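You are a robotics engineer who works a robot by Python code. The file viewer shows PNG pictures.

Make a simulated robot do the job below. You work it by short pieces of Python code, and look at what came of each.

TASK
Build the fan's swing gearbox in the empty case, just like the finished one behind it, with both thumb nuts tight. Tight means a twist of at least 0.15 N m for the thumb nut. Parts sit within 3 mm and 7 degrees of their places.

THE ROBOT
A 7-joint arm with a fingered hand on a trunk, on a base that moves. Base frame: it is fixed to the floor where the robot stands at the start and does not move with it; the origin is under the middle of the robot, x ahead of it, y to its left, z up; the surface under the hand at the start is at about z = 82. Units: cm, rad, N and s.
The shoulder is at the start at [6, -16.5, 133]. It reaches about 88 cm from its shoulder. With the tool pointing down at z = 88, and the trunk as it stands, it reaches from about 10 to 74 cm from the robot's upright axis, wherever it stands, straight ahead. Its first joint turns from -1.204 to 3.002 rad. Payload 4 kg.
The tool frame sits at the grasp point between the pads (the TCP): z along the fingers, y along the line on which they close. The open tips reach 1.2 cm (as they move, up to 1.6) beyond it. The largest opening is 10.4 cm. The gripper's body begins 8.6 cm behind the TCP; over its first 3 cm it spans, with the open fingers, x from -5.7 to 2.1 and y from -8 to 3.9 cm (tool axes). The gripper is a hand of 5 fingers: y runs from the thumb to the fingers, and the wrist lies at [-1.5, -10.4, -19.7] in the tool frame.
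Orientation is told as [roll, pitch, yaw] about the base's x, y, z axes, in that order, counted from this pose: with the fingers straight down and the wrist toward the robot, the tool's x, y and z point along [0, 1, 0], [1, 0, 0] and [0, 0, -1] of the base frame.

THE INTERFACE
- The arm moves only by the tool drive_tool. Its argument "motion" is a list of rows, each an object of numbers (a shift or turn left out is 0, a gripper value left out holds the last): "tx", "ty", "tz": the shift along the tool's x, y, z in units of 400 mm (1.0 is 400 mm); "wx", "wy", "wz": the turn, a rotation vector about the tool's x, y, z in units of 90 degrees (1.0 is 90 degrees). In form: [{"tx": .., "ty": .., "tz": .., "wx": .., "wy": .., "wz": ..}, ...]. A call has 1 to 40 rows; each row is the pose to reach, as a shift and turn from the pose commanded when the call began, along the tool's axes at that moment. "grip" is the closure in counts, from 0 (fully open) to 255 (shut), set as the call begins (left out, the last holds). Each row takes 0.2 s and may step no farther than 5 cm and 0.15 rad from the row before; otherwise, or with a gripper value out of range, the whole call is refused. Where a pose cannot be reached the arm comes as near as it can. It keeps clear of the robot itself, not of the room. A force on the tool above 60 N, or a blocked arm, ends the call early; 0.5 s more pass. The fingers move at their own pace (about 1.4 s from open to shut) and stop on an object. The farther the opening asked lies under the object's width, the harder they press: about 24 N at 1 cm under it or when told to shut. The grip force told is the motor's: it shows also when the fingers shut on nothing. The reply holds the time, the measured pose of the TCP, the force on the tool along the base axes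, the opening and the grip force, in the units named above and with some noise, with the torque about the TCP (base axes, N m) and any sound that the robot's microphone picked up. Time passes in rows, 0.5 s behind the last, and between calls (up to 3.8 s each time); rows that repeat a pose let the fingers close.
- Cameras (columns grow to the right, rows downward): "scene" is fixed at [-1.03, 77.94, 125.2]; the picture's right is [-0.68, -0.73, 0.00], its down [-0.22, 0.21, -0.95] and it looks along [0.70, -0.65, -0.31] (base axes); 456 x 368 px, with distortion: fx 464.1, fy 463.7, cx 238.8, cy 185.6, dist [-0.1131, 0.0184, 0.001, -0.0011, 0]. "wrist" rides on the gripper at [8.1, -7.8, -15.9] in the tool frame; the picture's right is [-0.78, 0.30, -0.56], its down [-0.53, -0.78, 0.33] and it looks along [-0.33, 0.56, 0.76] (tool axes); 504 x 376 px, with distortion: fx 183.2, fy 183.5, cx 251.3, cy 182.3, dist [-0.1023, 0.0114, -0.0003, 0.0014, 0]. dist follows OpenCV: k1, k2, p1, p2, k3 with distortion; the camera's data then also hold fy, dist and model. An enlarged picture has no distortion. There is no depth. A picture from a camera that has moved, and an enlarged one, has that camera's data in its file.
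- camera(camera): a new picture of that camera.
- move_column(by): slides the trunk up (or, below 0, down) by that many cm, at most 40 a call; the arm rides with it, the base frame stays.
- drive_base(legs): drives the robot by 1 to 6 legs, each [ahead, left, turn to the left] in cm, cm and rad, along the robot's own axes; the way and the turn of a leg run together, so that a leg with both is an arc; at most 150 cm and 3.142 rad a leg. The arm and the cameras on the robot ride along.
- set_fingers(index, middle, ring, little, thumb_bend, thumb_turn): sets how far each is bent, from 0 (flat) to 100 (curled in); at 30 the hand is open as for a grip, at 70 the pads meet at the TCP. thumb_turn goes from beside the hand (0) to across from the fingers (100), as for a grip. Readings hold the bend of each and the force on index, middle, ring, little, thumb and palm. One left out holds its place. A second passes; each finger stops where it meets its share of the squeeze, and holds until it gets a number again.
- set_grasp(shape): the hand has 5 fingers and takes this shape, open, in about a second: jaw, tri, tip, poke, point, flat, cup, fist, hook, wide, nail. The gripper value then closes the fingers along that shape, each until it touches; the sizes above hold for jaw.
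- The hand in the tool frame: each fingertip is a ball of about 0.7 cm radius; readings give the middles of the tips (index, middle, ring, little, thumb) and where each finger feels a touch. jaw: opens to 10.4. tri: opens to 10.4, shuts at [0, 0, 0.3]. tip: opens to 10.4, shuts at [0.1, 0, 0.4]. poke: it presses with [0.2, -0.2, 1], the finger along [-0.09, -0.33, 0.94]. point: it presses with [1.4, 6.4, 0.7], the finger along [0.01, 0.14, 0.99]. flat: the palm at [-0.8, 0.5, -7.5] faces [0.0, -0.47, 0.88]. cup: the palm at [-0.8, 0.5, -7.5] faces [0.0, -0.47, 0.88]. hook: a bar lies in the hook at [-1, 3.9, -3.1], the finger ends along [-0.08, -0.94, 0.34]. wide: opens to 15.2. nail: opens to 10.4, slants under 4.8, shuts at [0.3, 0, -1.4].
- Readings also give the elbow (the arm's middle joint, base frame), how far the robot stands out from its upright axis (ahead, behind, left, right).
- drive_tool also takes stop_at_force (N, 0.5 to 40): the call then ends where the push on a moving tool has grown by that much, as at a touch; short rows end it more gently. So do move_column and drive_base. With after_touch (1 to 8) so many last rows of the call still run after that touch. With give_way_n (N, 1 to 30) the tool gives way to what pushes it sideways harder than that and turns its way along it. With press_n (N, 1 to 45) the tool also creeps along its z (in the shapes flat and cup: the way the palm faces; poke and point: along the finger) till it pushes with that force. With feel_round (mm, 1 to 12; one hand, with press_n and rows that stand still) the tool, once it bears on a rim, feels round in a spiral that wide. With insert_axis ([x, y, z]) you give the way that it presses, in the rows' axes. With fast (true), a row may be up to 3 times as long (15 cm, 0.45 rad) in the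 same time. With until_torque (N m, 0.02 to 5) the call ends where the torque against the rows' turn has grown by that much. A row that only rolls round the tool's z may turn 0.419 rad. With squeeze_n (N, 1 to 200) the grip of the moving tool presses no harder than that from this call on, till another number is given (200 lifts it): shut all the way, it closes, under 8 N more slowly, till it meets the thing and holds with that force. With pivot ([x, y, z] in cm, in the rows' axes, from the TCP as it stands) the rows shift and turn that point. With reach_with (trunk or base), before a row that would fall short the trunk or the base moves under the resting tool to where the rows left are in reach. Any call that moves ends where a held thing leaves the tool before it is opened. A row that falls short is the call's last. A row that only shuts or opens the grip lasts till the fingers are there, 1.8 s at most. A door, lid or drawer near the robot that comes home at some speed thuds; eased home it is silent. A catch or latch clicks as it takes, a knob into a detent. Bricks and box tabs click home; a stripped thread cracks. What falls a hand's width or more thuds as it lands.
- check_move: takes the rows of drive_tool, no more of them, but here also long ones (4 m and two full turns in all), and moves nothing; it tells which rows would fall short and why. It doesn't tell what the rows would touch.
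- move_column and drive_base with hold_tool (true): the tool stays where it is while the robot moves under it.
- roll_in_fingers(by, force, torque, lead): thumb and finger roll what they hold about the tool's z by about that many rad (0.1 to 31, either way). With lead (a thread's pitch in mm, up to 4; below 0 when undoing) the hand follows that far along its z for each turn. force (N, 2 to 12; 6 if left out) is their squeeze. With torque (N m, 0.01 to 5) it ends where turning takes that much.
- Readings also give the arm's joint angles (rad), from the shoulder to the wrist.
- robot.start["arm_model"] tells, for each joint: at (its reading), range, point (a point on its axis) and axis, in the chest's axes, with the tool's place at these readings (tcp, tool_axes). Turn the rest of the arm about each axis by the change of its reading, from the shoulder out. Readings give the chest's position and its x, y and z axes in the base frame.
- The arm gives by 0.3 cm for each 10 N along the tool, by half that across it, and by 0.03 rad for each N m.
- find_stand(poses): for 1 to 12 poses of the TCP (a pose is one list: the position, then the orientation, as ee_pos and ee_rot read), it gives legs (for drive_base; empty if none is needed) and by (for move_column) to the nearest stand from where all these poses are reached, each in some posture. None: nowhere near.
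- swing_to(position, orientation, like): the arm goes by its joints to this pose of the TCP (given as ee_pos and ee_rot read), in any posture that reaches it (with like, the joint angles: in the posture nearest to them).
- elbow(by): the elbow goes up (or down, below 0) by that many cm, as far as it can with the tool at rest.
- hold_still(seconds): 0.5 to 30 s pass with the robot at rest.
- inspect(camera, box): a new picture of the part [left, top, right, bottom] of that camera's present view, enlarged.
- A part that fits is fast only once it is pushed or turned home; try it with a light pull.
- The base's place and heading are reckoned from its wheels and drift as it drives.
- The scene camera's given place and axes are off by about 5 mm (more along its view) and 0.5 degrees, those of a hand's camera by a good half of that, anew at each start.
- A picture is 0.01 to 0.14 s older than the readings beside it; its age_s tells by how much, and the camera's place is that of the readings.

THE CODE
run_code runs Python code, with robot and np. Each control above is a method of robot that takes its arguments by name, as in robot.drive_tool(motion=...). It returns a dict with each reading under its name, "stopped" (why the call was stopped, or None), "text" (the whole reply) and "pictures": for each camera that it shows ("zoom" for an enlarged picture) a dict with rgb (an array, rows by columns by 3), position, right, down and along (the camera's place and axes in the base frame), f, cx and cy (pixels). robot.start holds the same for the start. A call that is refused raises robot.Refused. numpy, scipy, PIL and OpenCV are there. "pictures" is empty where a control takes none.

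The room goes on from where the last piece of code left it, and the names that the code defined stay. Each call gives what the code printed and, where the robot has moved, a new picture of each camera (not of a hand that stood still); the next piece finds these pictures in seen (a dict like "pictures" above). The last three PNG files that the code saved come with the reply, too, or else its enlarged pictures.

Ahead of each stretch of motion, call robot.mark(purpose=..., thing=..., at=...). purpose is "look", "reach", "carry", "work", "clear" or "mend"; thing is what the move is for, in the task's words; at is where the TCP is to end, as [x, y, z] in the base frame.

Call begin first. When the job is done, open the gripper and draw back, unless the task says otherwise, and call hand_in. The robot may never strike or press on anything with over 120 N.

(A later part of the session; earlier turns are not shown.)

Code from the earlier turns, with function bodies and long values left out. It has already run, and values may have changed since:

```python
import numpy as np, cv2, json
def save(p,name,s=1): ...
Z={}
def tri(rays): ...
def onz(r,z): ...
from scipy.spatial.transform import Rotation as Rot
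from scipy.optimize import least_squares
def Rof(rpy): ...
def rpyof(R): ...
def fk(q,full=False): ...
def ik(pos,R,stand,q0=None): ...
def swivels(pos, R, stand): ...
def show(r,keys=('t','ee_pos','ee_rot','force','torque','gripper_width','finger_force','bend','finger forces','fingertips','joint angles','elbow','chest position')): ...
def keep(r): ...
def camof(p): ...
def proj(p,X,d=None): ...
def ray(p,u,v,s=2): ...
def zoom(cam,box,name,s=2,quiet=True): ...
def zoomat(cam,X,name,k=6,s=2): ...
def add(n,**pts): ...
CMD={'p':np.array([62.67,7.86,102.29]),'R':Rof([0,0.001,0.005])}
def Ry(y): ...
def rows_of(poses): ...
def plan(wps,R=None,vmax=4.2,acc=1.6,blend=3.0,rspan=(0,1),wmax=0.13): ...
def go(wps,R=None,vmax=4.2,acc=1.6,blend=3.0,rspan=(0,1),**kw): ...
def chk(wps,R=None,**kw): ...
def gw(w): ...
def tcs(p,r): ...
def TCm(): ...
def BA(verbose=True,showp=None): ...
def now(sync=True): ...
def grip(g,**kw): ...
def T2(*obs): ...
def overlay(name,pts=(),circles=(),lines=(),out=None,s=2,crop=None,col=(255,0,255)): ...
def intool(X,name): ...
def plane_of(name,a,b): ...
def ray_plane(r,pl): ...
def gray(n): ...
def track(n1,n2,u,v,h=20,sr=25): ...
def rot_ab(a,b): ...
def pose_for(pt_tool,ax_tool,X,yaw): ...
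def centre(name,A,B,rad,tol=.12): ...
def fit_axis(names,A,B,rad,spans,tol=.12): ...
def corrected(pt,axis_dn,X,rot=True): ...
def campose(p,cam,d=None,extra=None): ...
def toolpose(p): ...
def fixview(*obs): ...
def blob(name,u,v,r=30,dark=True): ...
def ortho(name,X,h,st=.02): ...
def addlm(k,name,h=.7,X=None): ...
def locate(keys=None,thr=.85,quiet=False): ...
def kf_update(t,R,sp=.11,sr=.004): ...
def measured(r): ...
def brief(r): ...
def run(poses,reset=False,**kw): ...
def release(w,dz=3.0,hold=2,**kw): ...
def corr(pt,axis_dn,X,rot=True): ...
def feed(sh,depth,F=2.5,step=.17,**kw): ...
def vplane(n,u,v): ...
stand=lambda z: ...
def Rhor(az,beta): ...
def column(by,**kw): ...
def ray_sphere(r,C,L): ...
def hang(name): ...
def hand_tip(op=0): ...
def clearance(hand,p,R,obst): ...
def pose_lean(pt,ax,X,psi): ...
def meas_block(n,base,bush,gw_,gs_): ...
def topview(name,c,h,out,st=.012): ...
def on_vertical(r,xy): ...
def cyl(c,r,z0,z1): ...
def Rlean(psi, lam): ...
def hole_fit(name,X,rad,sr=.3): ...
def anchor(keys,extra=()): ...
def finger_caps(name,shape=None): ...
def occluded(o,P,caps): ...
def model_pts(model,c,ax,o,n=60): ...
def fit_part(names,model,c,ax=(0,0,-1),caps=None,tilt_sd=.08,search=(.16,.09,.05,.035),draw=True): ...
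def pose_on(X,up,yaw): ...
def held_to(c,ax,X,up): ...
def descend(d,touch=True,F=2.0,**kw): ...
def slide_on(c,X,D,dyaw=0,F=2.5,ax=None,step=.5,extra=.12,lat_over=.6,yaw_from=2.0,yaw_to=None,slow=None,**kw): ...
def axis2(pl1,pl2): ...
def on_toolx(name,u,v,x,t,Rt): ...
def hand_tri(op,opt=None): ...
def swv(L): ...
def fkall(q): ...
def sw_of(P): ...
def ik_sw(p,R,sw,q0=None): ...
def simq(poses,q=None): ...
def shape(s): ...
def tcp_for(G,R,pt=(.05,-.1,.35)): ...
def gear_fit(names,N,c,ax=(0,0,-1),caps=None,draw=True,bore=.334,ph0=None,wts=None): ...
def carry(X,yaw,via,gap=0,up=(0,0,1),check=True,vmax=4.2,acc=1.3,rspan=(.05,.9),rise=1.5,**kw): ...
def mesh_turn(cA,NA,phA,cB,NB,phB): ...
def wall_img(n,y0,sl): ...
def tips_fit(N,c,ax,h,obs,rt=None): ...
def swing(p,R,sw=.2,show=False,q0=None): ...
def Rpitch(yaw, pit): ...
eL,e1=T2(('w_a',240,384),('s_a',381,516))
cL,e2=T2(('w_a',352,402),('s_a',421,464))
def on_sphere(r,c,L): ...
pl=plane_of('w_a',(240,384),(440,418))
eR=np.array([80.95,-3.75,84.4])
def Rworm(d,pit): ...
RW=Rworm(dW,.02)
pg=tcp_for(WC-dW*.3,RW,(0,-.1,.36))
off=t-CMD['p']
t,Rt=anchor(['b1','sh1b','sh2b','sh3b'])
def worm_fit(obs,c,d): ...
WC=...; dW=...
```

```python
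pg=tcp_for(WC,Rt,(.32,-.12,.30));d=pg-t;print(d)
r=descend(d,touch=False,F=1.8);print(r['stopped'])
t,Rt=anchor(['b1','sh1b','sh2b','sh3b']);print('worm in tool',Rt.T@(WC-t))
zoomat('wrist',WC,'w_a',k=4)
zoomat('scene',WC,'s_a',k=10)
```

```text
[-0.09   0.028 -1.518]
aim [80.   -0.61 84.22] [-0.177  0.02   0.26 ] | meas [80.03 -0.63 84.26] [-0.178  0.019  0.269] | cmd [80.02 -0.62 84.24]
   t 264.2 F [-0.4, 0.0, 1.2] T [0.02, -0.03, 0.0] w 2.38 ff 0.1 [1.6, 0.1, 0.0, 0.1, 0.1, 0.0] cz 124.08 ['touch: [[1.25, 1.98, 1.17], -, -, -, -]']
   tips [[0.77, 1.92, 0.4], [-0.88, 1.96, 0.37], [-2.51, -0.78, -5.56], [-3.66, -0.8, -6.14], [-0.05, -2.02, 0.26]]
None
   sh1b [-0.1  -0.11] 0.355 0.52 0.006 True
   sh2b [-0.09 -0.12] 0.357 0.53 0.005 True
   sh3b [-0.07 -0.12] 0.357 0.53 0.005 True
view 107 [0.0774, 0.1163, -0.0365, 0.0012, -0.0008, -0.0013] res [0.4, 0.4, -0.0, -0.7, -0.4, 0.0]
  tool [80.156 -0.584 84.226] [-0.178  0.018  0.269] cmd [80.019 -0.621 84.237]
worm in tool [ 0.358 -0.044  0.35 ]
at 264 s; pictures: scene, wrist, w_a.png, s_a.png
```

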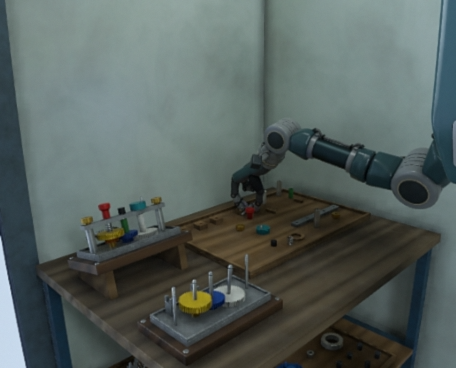

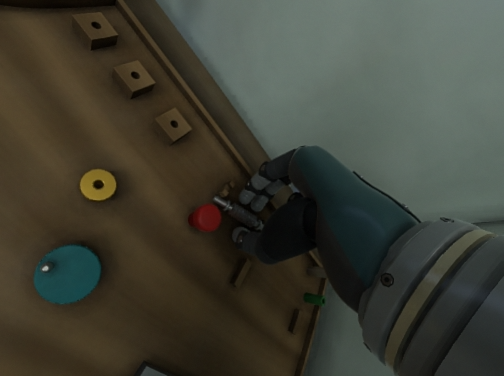

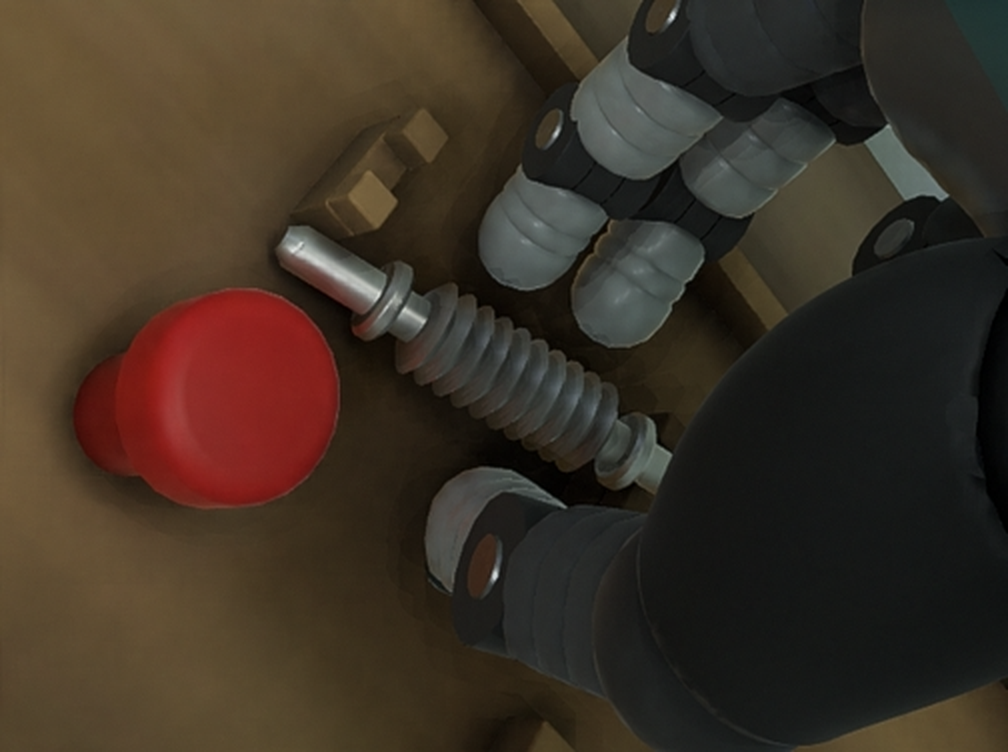

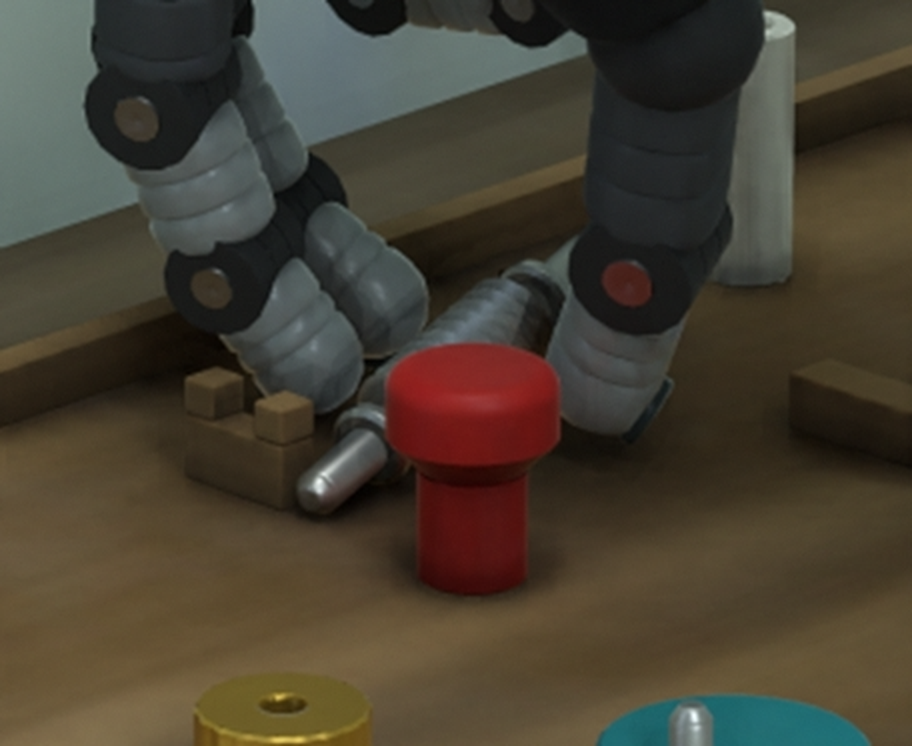

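```python
p0=CMD['p'].copy()
r=run([(p0+[0,0,.02],CMD['R'])]*5,grip=255,squeeze_n=5)
zoomat('wrist',WC,'w_a',k=4)
zoomat('scene',WC,'s_a',k=10)
```

```text
aim [80.02 -0.62 84.26] [-0.177  0.02   0.262] | meas [80.05 -0.64 84.27] [-0.178  0.019  0.271] | cmd [80.02 -0.62 84.26]
   t 266.0 F [2.5, 1.8, 1.0] T [0.03, -0.04, 0.04] w 0.79 ff 5.5 [2.6, 4.5, 0.1, 0.0, 4.3, 0.0] cz 124.1 ['mean force: [2.05, 0.38, 1.13]', 'touch: [[0.9, 0.79, 0.65], [-0.74, 0.46, 0.41], -, -, [0.0, -0.62, 0.47]]']
   tips [[0.89, 1.07, 0.43], [-0.76, 1.0, 0.43], [-2.44, -0.69, -6.19], [-3.63, -0.72, -6.74], [-0.03, -1.2, 0.38]]
at 266 s; pictures: scene, wrist, w_a.png, s_a.png
```

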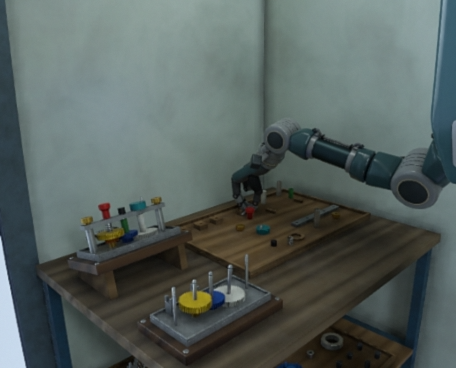

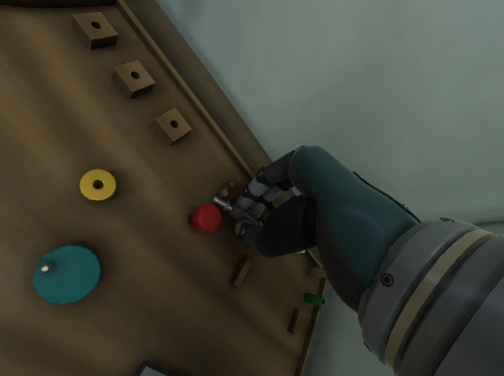

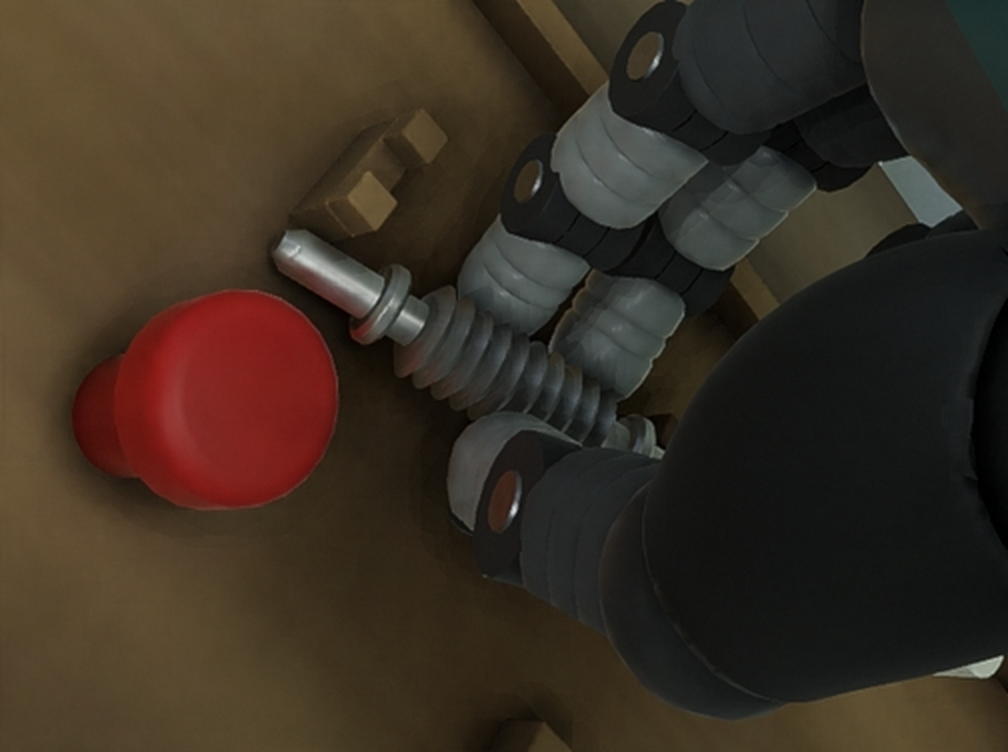

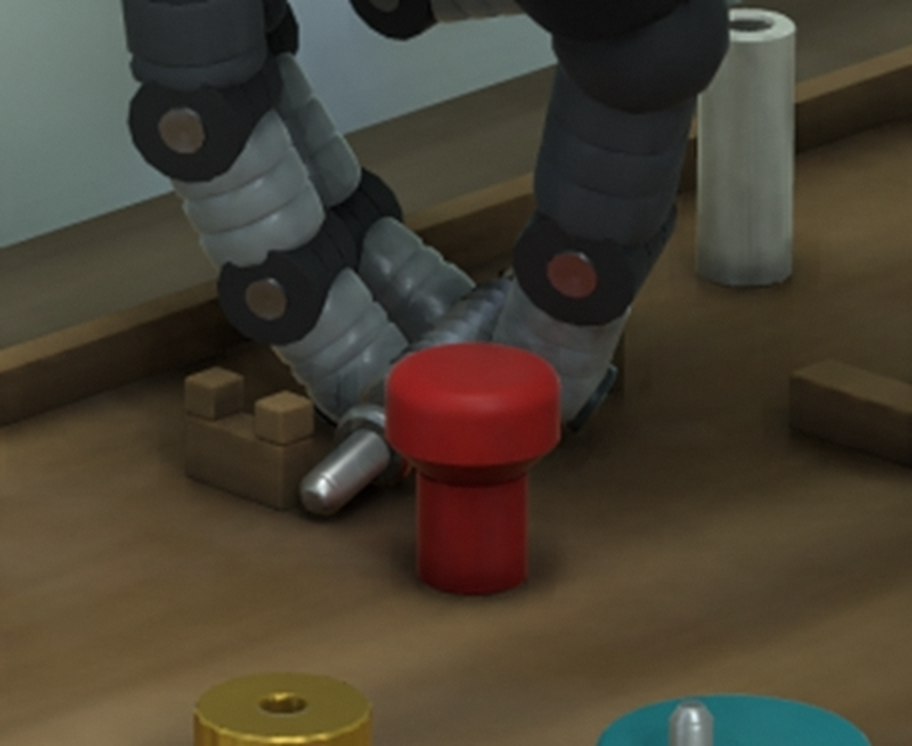

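```python
p0=CMD['p'].copy();R=CMD['R']
r=run([(p0+[0,0,z],R) for z in (.15,.5,1.1,1.7,2.1)])
t,Rt=anchor(['b1','sh1b','sh2b','sh3b'])
c=t+Rt@[.35,-.05,.35]
zoomat('wrist',c,'w_a',k=4)
zoomat('scene',c,'s_a',k=10)
```

```text
aim [80.02 -0.62 86.36] [-0.177  0.02   0.262] | meas [80.2  -0.68 85.64] [-0.178  0.021  0.27 ] | cmd [80.2  -0.68 85.64]
   t 267.5 F [0.4, -0.4, -0.2] T [0.03, 0.0, -0.01] w 0.41 ff 4.8 [0.0, 0.0, 0.1, 0.0, 0.0, 0.1] cz 124.1 ['stopped in row 5: the held thing left the tool; the commanded pose is now the measured one']
   tips [[0.78, 0.69, 0.4], [-0.94, 0.45, 0.3], [-2.43, -0.49, -6.43], [-3.73, -0.58, -6.96], [0.09, -0.63, 0.17]]
   sh1b [ 0.01 -0.08] 0.356 0.52 0.006 True
   sh2b [ 0.01 -0.08] 0.357 0.52 0.005 True
   sh3b [ 0.04 -0.09] 0.356 0.53 0.004 True
view 109 [-0.0067, 0.0746, -0.0293, 0.0017, 0.0005, -0.0011] res [0.2, 0.1, 0.4, -0.6, -0.7, 0.3]
  tool [80.185 -0.57  85.578] [-0.177  0.02   0.269] cmd [80.203 -0.684 85.638]
at 267 s; pictures: scene, wrist, w_a.png, s_a.png
```

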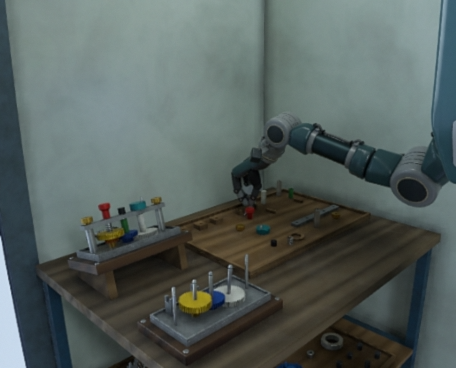

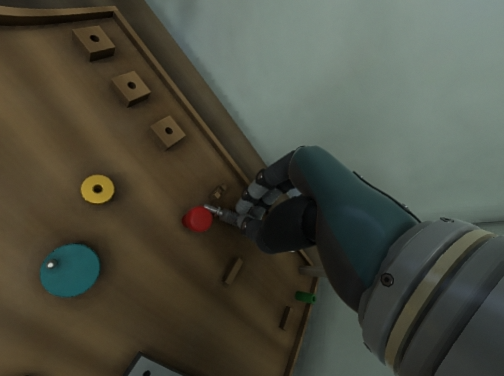

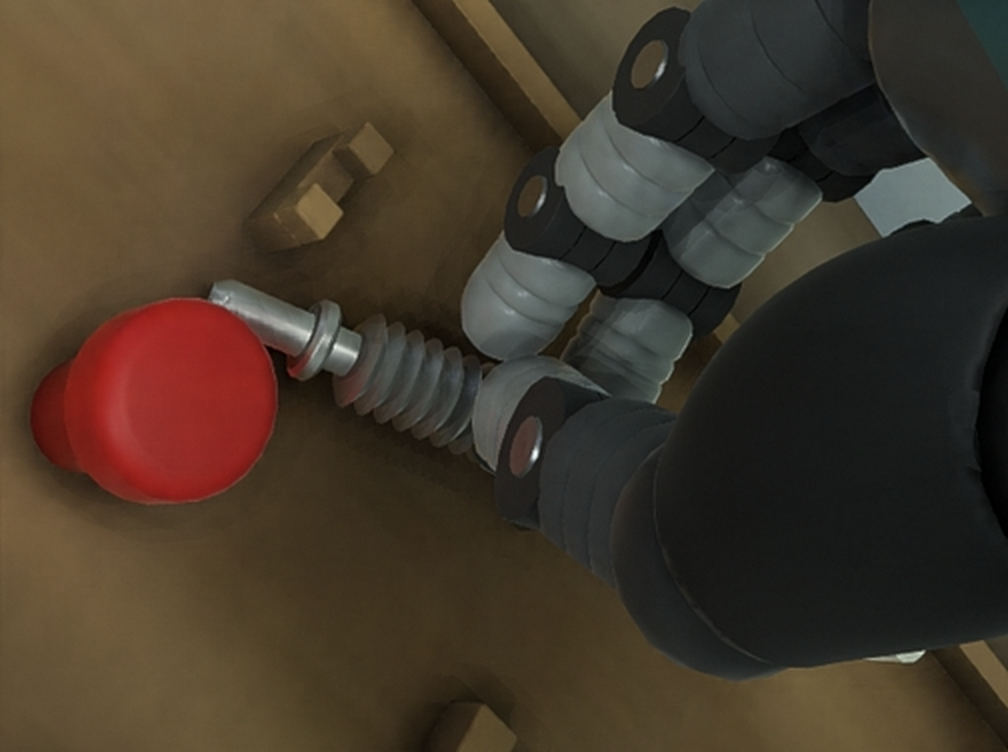

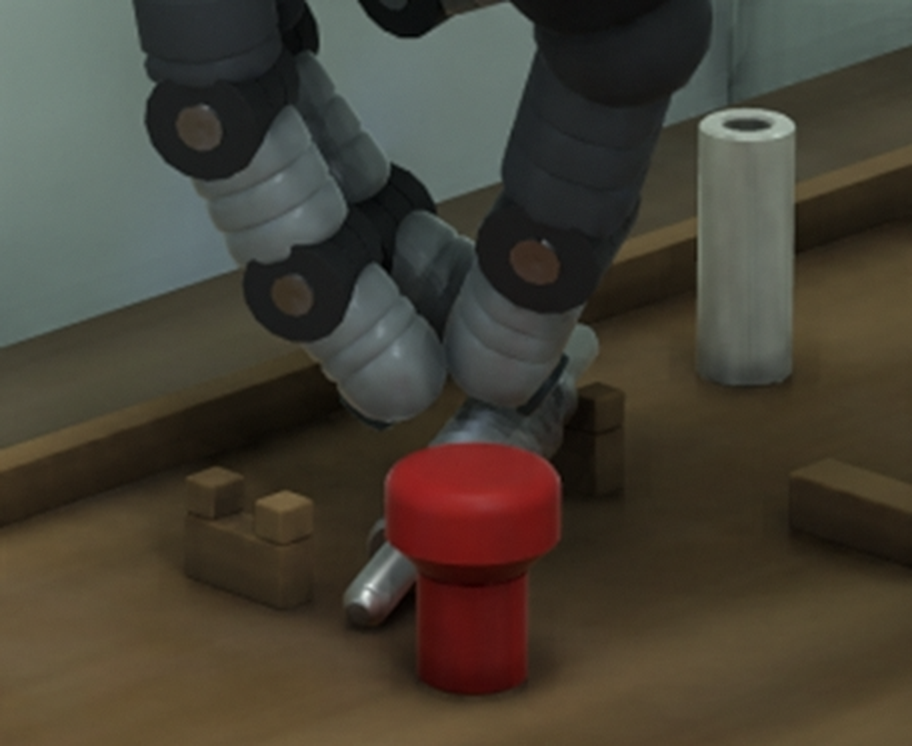

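```python
zoomat('scene',[80,-1.5,84.3],'s_b',k=16)
WC,dW=worm_fit([('w_a',3.58,214,292,2),('w_a',2.06,314,340,2),('s_a',3.58,359,612,2),('s_a',-3.58,590,337,5),('w_a',0.3,432,392,6)],WC,dW)
print(WC+dW*3.58,WC-dW*3.58,WC-dW*2.06,WC-dW*2.9)
for k,(n,u,v) in dict(Lf=('w_a',318,209),Lb=('w_a',364,148)).items(): print(k,T2((n,u,v),('s_a',*({'Lf':(285,501),'Lb':(215,477)}[k]))))
```

```text
worm [79.742 -0.384 83.831  0.36   0.206] res [-0.9, 1.0, 1.1, 0.2, -1.1, -0.2, 0.1, 0.1, -0.4, -0.2]
[78.506  2.895 83.1  ] [80.978 -3.664 84.562] [80.453 -2.272 84.252] [80.743 -3.041 84.423]
Lf (array([79.797,  2.959, 84.264]), array([0.017, 0.017]))
Lb (array([80.941,  3.089, 84.305]), array([0.008, 0.008]))
at 267 s; pictures: s_b.png
```

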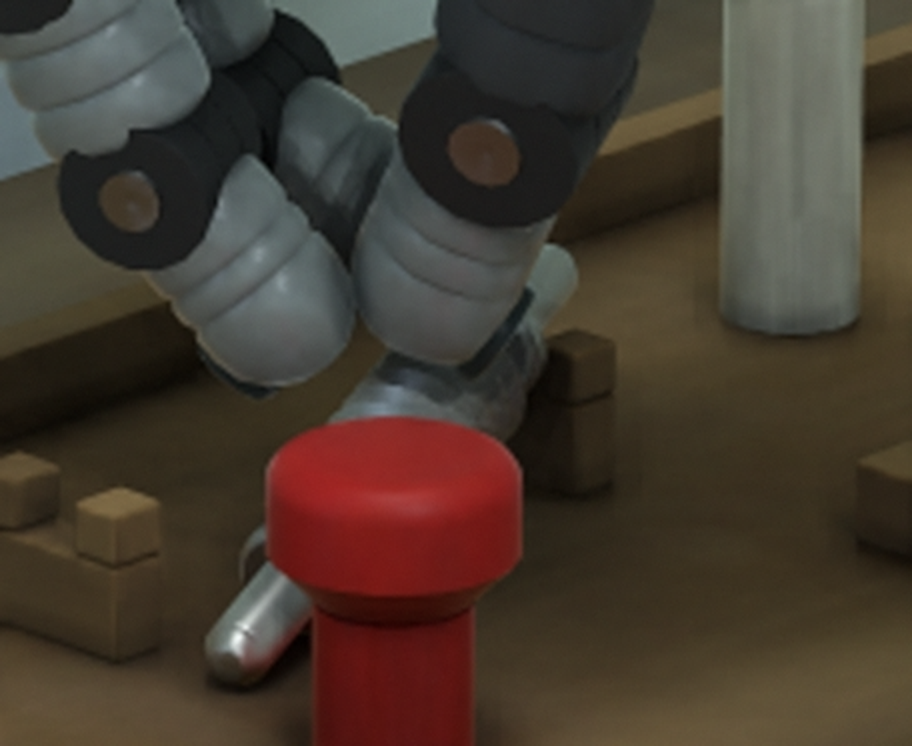

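```python
robot.mark(purpose='mend',thing='worm',at=[79.8,-.4,82.8])
r=shape('nail')
RW=Rworm(dW,0);off=t-CMD['p']
ph_=tcp_for(WC,RW,(.2,-.1,-1.0))+[0,0,2.6];print(ph_,CMD['p'])
p0=CMD['p'].copy();Rc=CMD['R'];rv=Rot.from_matrix(RW@Rc.T).as_rotvec()
r=run([(p0+(ph_-off-p0)*f,Rot.from_rotvec(rv*f).as_matrix()@Rc) for f in (.1,.3,.55,.8,.95,1)],grip=gw(2.4),squeeze_n=20)
t,Rt=anchor(['b1','sh1b','sh2b','sh3b'])
zoomat('wrist',WC+[0,0,1],'w_a',k=4)
zoomat('scene',WC+[0,0,1.5],'s_a',k=9)
```

```text
t 268.4 F [0.7, 0.3, -0.3] T [0.03, 0.0, 0.01] w 9.74 ff 0.1 [0.0, 0.0, 0.0, 0.0, 0.0, 0.1] cz 124.1 []
   tips [[0.12, 5.55, 0.33], [-0.94, -0.53, -4.41], [-2.5, -0.79, -5.76], [-3.57, -0.72, -6.5], [-0.07, -5.67, 0.3]]
[79.977 -0.724 85.493] [80.203 -0.684 85.638]
aim [80.   -0.84 85.55] [-0.206  0.     0.36 ] | meas [79.85 -0.71 85.64] [-0.206  0.006  0.367] | cmd [80.   -0.84 85.55]
   t 270.2 F [-0.1, 0.7, 0.0] T [0.02, 0.0, -0.01] w 2.69 ff 0.0 [0.0, 0.0, 0.1, 0.0, 0.0, 0.0] cz 124.1 []
   tips [[0.21, 1.89, -1.37], [-0.91, -0.43, -4.81], [-2.52, -0.69, -5.56], [-3.65, -0.87, -6.21], [0.21, -2.27, -1.44]]
   b1 [-0.23 -0.05] 0.289 0.58 0.004 True
   sh1b [-0.2   0.04] 0.358 0.52 0.006 True
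   sh2b [-0.18  0.01] 0.358 0.53 0.005 True
   sh3b [-0.16 -0.02] 0.358 0.53 0.004 True
view 111 [0.2249, 0.0568, -0.0591, -0.0015, -0.0001, -0.0005] res [0.9, 0.4, 2.2, 0.5, -0.0, -0.7, -2.6, -0.5]
  tool [79.983 -0.685 85.612] [-0.207  0.006  0.367] cmd [79.995 -0.838 85.553]
at 270 s; pictures: scene, wrist, w_a.png, s_a.png
```

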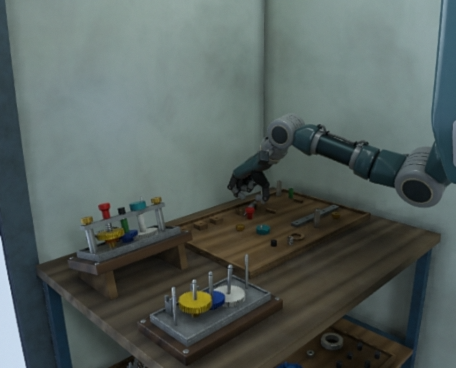

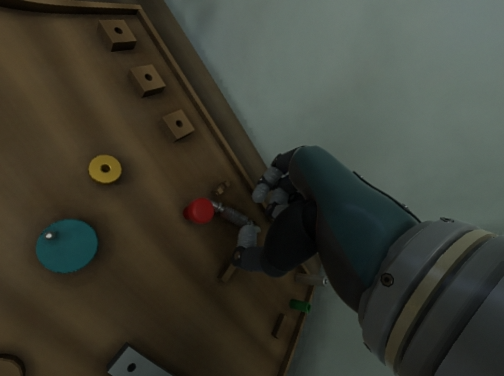

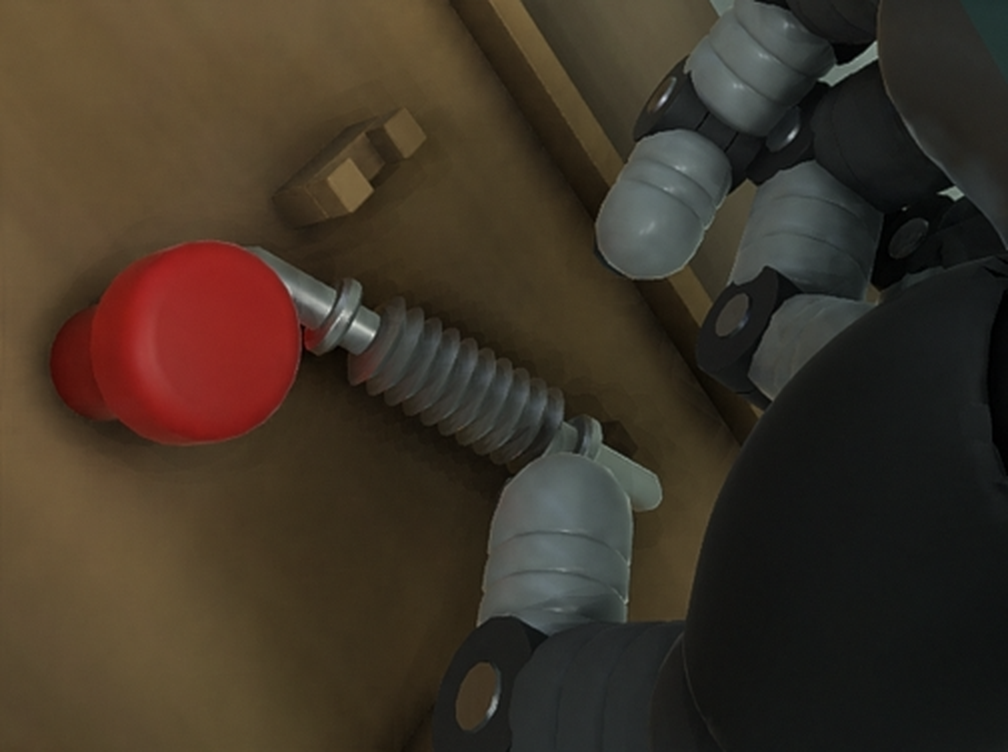

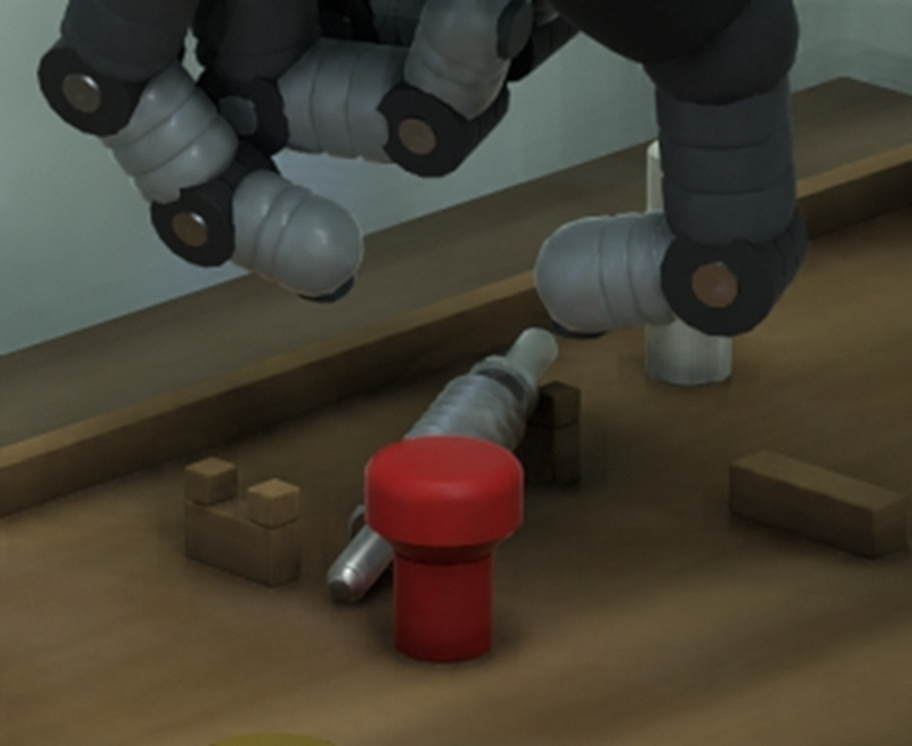

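```python
WC,dW=worm_fit([('w_a',2.06,333,316,2),('w_a',-3.58,658,500,2),('w_a',-2.06,572,448,4),('s_a',3.58,342,590,2),('s_a',-3.58,544,340,4)],WC,dW)
off=t-CMD['p']
r=shape('tri')
RW=Rlean(np.arctan2(dW[1],dW[0])-np.pi/2-.007,.155)@Rot.from_rotvec([.01,0,0]).as_matrix()
pg=tcp_for(WC-dW*.35,RW,(0,-.2,.26));print(pg,CMD['p']+off)
p0=CMD['p'].copy();Rc=CMD['R'];rv=Rot.from_matrix(RW@Rc.T).as_rotvec();d=pg-off-p0
ps=[(p0+d*[f,f,0]+[0,0,z],Rot.from_rotvec(rv*f).as_matrix()@Rc) for f,z in ((.3,.1),(.6,.1),(.9,0),(1,-.1),(1,-.25),(1,-.45),(1,d[2]+.6),(1,d[2]+.3),(1,d[2]+.1),(1,d[2]))]
r=run(ps,grip=gw(2.4),squeeze_n=20,stop_at_force=1.8)
t,Rt=anchor(['b1','sh1b','sh2b','sh3b']);print('worm in tool',Rt.T@(WC-t),Rt.T@dW)
zoomat('wrist',WC,'w_a',k=4)
zoomat('scene',WC,'s_a',k=10)
```

```text
worm [79.803 -0.418 83.823  0.376  0.217] res [0.1, 0.4, -0.8, -0.7, 0.8, 1.2, -0.4, 0.0, 0.1, -0.7]
   t 271.1 F [0.2, 0.4, 0.2] T [0.0, -0.02, -0.01] w 9.19 ff 0.0 [0.1, 0.0, 0.0, 0.0, 0.0, 0.0] cz 124.1 []
   tips [[0.71, 5.27, 0.47], [-1.07, 5.13, 0.36], [-2.53, -0.71, -5.48], [-3.65, -0.87, -6.21], [0.11, -5.87, 0.25]]
[80.103 -0.626 84.153] [79.983 -0.685 85.612]
aim [80.12 -0.78 84.09] [-0.155  0.01   0.368] | meas [79.91 -0.73 84.26] [-0.159  0.012  0.374] | cmd [80.12 -0.78 84.26]
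   t 274.1 F [0.4, 0.0, 0.0] T [0.01, 0.02, -0.01] w 2.34 ff 0.2 [0.3, 0.1, 0.1, 0.0, 0.0, 0.0] cz 124.1 ['touch: [[1.28, 1.95, 1.23], -, -, -, -]', "stopped in row 10: the force on the tool changed by as much as was asked; the commanded pose now lies on the row's line, as far along as the tool got"]
   tips [[0.9, 1.9, 0.4], [-0.89, 1.93, 0.39], [-2.53, -0.71, -5.48], [-3.65, -0.87, -6.21], [-0.02, -2.0, 0.26]]
   sh1b [-0.04  0.09] 0.359 0.52 0.007 True
   sh2b [-0.05  0.04] 0.359 0.52 0.006 True
   sh3b [-0.03  0.01] 0.359 0.53 0.005 True
view 113 [0.0899, 0.053, -0.0897, -0.0012, -0.0004, -0.0018] res [0.3, 0.8, 0.2, -0.7, -0.5, -0.1]
  tool [79.961 -0.682 84.234] [-0.159  0.012  0.372] cmd [80.116 -0.779 84.256]
worm in tool [ 0.364 -0.046  0.359] [ 0.998 -0.002  0.058]
at 274 s; pictures: scene, wrist, w_a.png, s_a.png
```

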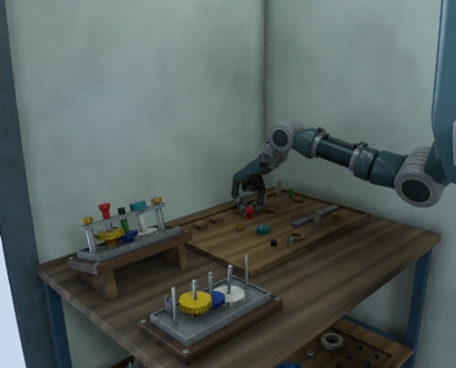

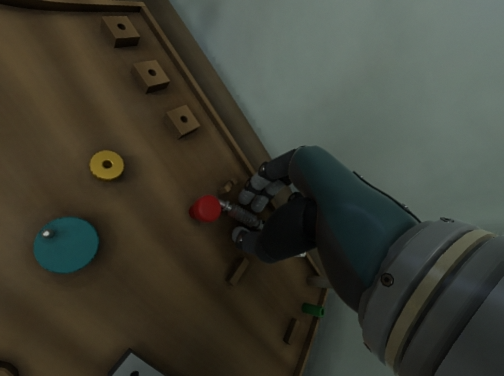

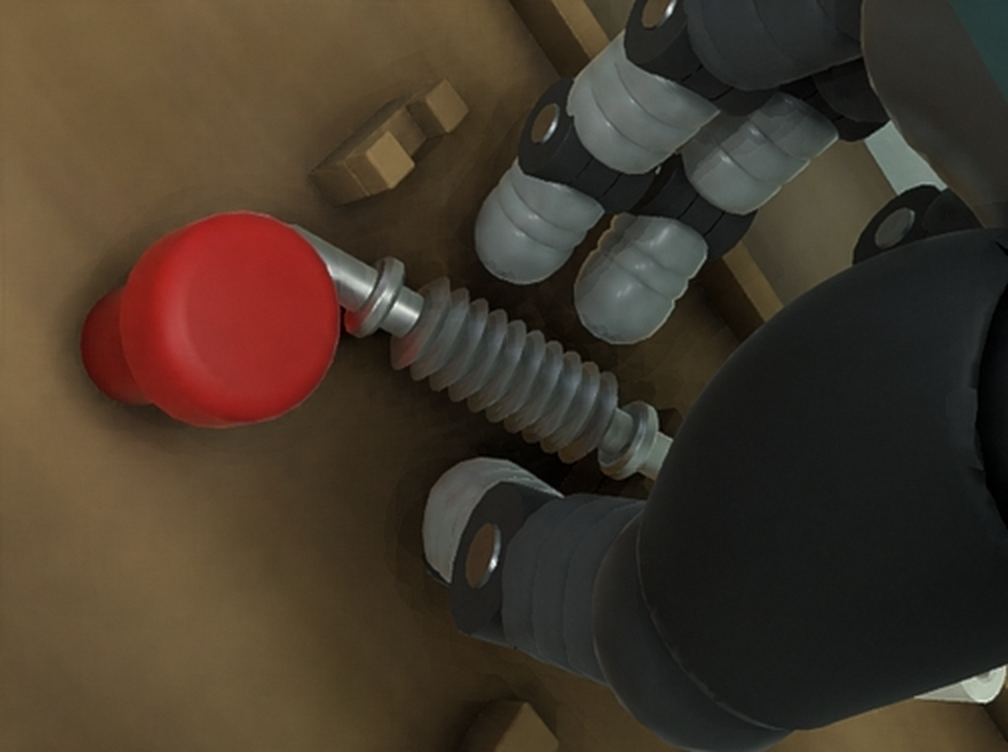

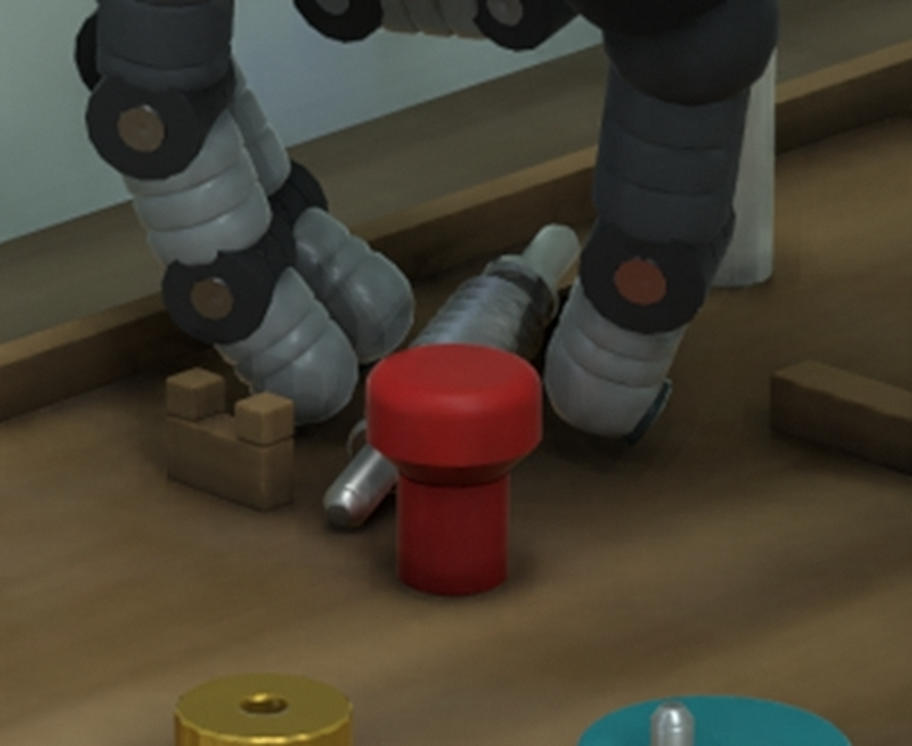

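```python
p0=CMD['p'].copy();Rc=CMD['R'];Rn=Rc@Rot.from_rotvec([-.03,0,0]).as_matrix();pn=p0+Rc@[-.1,.12,0]+[0,0,-.04]
r=run([(pn,Rn)]*6,grip=255,squeeze_n=7)
print(r['mean force'],r['touch'])
zoomat('wrist',WC,'w_a',k=4)
```

```text
aim [80.26 -0.83 84.23] [-0.155 -0.02   0.372] | meas [80.1  -0.78 84.2 ] [-0.155 -0.014  0.384] | cmd [80.26 -0.83 84.23]
   t 275.7 F [-0.7, 0.2, 0.1] T [0.0, 0.01, -0.01] w 0.55 ff 7.1 [4.2, 3.3, 0.0, 0.1, 7.8, 0.0] cz 124.0 ['mean force: [0.37, -0.01, 0.59]', 'touch: [[0.91, 0.5, 0.36], [-0.89, 0.47, 0.43], -, -, [0.02, -0.62, 0.3]]']
   tips [[0.88, 0.99, 0.5], [-0.78, 1.04, 0.36], [-2.47, -0.72, -5.99], [-3.55, -0.84, -6.6], [0.09, -1.16, 0.29]]
[0.37, -0.01, 0.59] [[0.91, 0.5, 0.36], [-0.89, 0.47, 0.43], None, None, [0.02, -0.62, 0.3]]
at 276 s; pictures: scene, wrist, w_a.png
```

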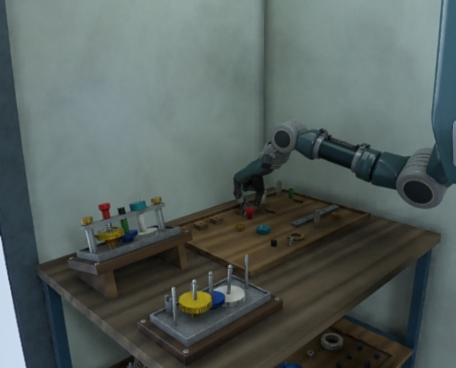

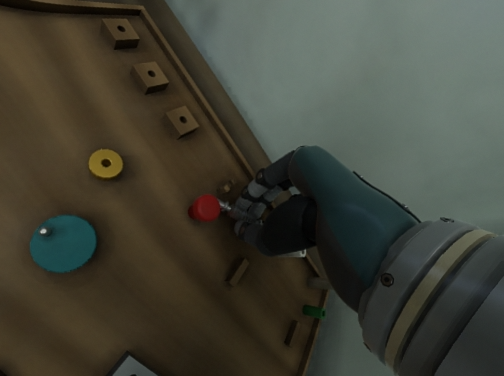

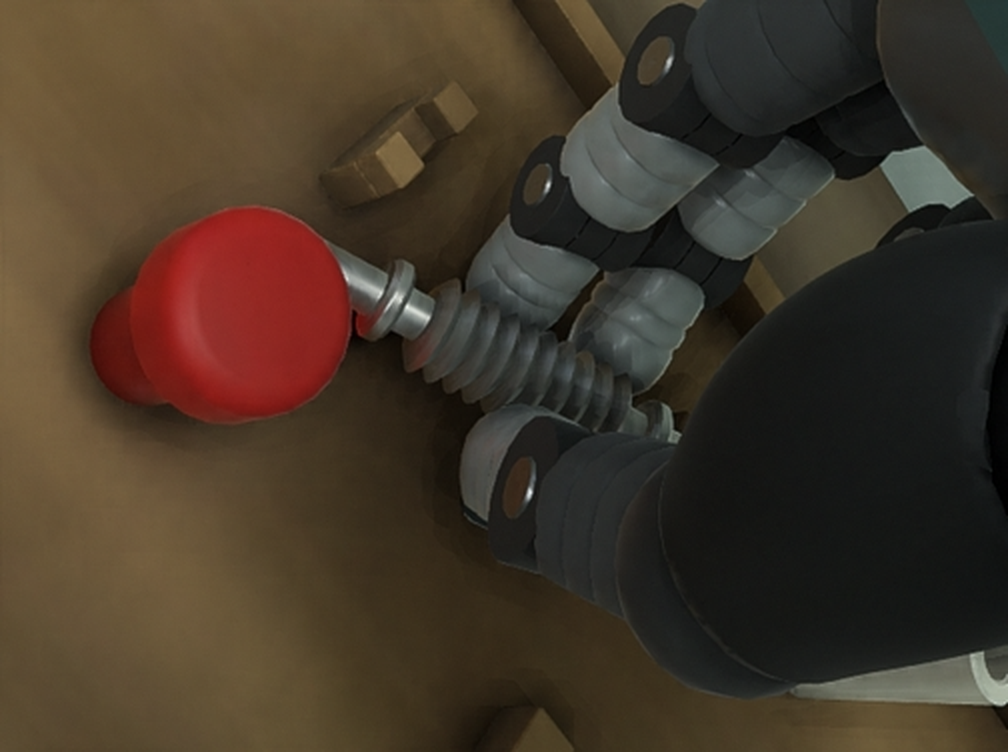

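```python
Z['w_prev']=Z['w_a'];p0=CMD['p'].copy();R=CMD['R']
r=run([(p0+[0,0,z],R) for z in (.1,.25,.45,.65)])
print(r.get('touch'))
zoomat('wrist',WC+[0,0,.6],'w_a',k=4)
zoomat('scene',WC,'s_a',k=10)
print(track('w_prev','w_a',390,298,h=14,sr=25))
```

```text
aim [80.26 -0.83 84.88] [-0.155 -0.02   0.372] | meas [80.12 -0.81 84.85] [-0.155 -0.014  0.385] | cmd [80.26 -0.83 84.88]
   t 277.0 F [1.6, -0.2, -0.1] T [0.0, 0.05, 0.01] w 0.54 ff 5.9 [4.1, 3.5, 0.1, 0.0, 7.5, 0.0] cz 124.0 ['touch: [[0.86, 0.51, 0.37], [-0.86, 0.45, 0.4], -, -, [0.0, -0.61, 0.29]]']
   tips [[0.88, 0.99, 0.5], [-0.78, 1.04, 0.36], [-2.5, -0.59, -6.59], [-3.68, -0.5, -7.09], [0.09, -1.16, 0.29]]
[[0.86, 0.51, 0.37], [-0.86, 0.45, 0.4], None, None, [0.0, -0.61, 0.29]]
[380.46 293.09  -1.71   2.85   0.92]
at 277 s; pictures: scene, wrist, w_a.png, s_a.png
```

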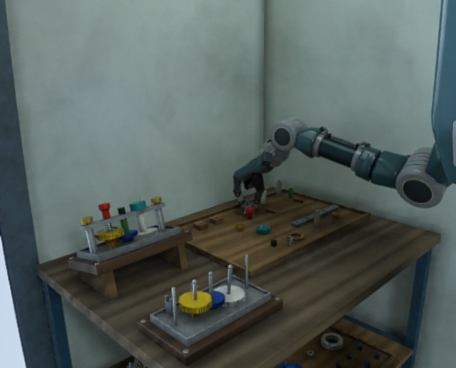

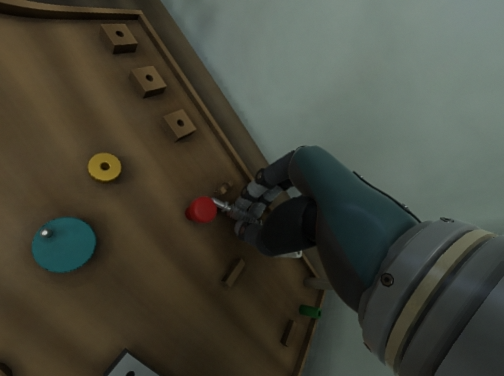

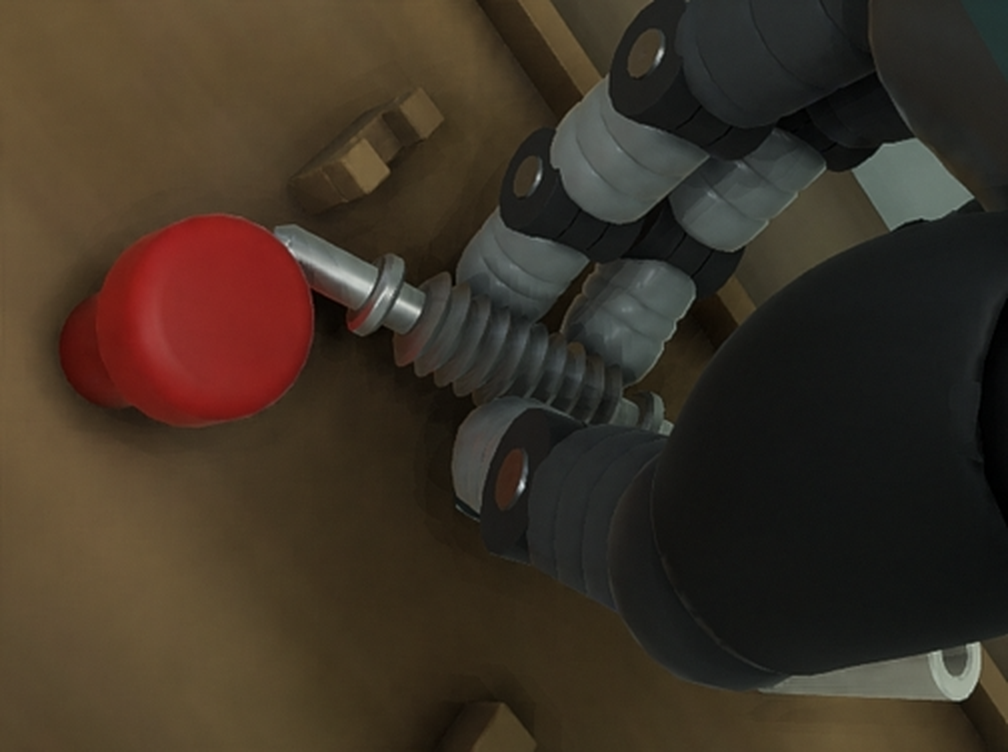

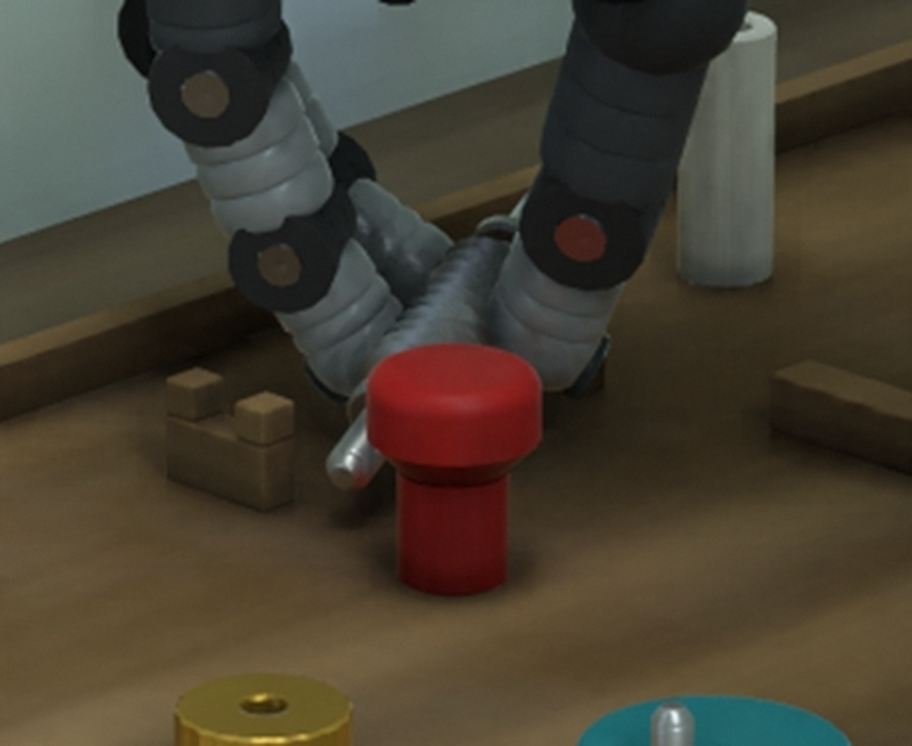

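```python
Z['w_prev']=Z['w_a'];p0=CMD['p'].copy()
robot.mark(purpose='carry',thing='worm',at=[52.6,40.3,87.9])
Rl=Rlean(.3,-.03)
r=run(plan([p0+[0,0,2.6],p0+[-.8,1,3.6]],Rl,vmax=1.2,acc=.4,blend=1.0,rspan=(.1,1)))
print(r.get('touch'))
t,Rt=anchor(['b1','sh1b','sh2b','sh3b']);c=t+Rt@[.4,-.1,.35]
zoomat('wrist',c,'w_a',k=4)
zoomat('scene',c,'s_a',k=10)
print(track('w_prev','w_a',380,293,h=14,sr=25))
```

```text
aim [79.46  0.17 88.48] [0.03 0.   0.3 ] | meas [79.34  0.23 88.39] [0.029 0.004 0.312] | cmd [79.41  0.2  88.43]
   t 278.6 F [0.7, 1.1, -0.2] T [-0.03, 0.03, -0.01] w 0.41 ff 6.9 [4.2, 3.5, 0.0, 0.0, 7.6, 0.0] cz 124.0 ['touch: [[0.87, 0.45, 0.36], [-0.72, 0.51, 0.44], -, -, [0.18, -0.72, 0.32]]']
   tips [[0.88, 0.99, 0.5], [-0.78, 1.04, 0.36], [-2.49, -0.43, -6.62], [-3.68, -0.5, -7.09], [-0.06, -1.19, 0.52]]
[[0.87, 0.45, 0.36], [-0.72, 0.51, 0.44], None, None, [0.18, -0.72, 0.32]]
   b1 [-0.07  0.01] 0.287 0.59 0.003 True
   sh1b [-0.05  0.03] 0.357 0.53 0.005 True
   sh2b [-0.04  0.  ] 0.358 0.53 0.004 True
   sh3b [-0.02 -0.  ] 0.359 0.52 0.004 True
view 116 [0.0643, 0.0102, -0.0275, -0.0007, 0.0001, 0.0007] res [1.0, 0.3, 1.9, 0.1, -0.2, -1.1, -2.4, 0.6]
  tool [79.42   0.243 88.454] [0.028 0.004 0.312] cmd [79.407  0.2   88.427]
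[369.6  298.54  -2.08  -2.55   0.94]
at 279 s; pictures: scene, wrist, w_a.png, s_a.png
```

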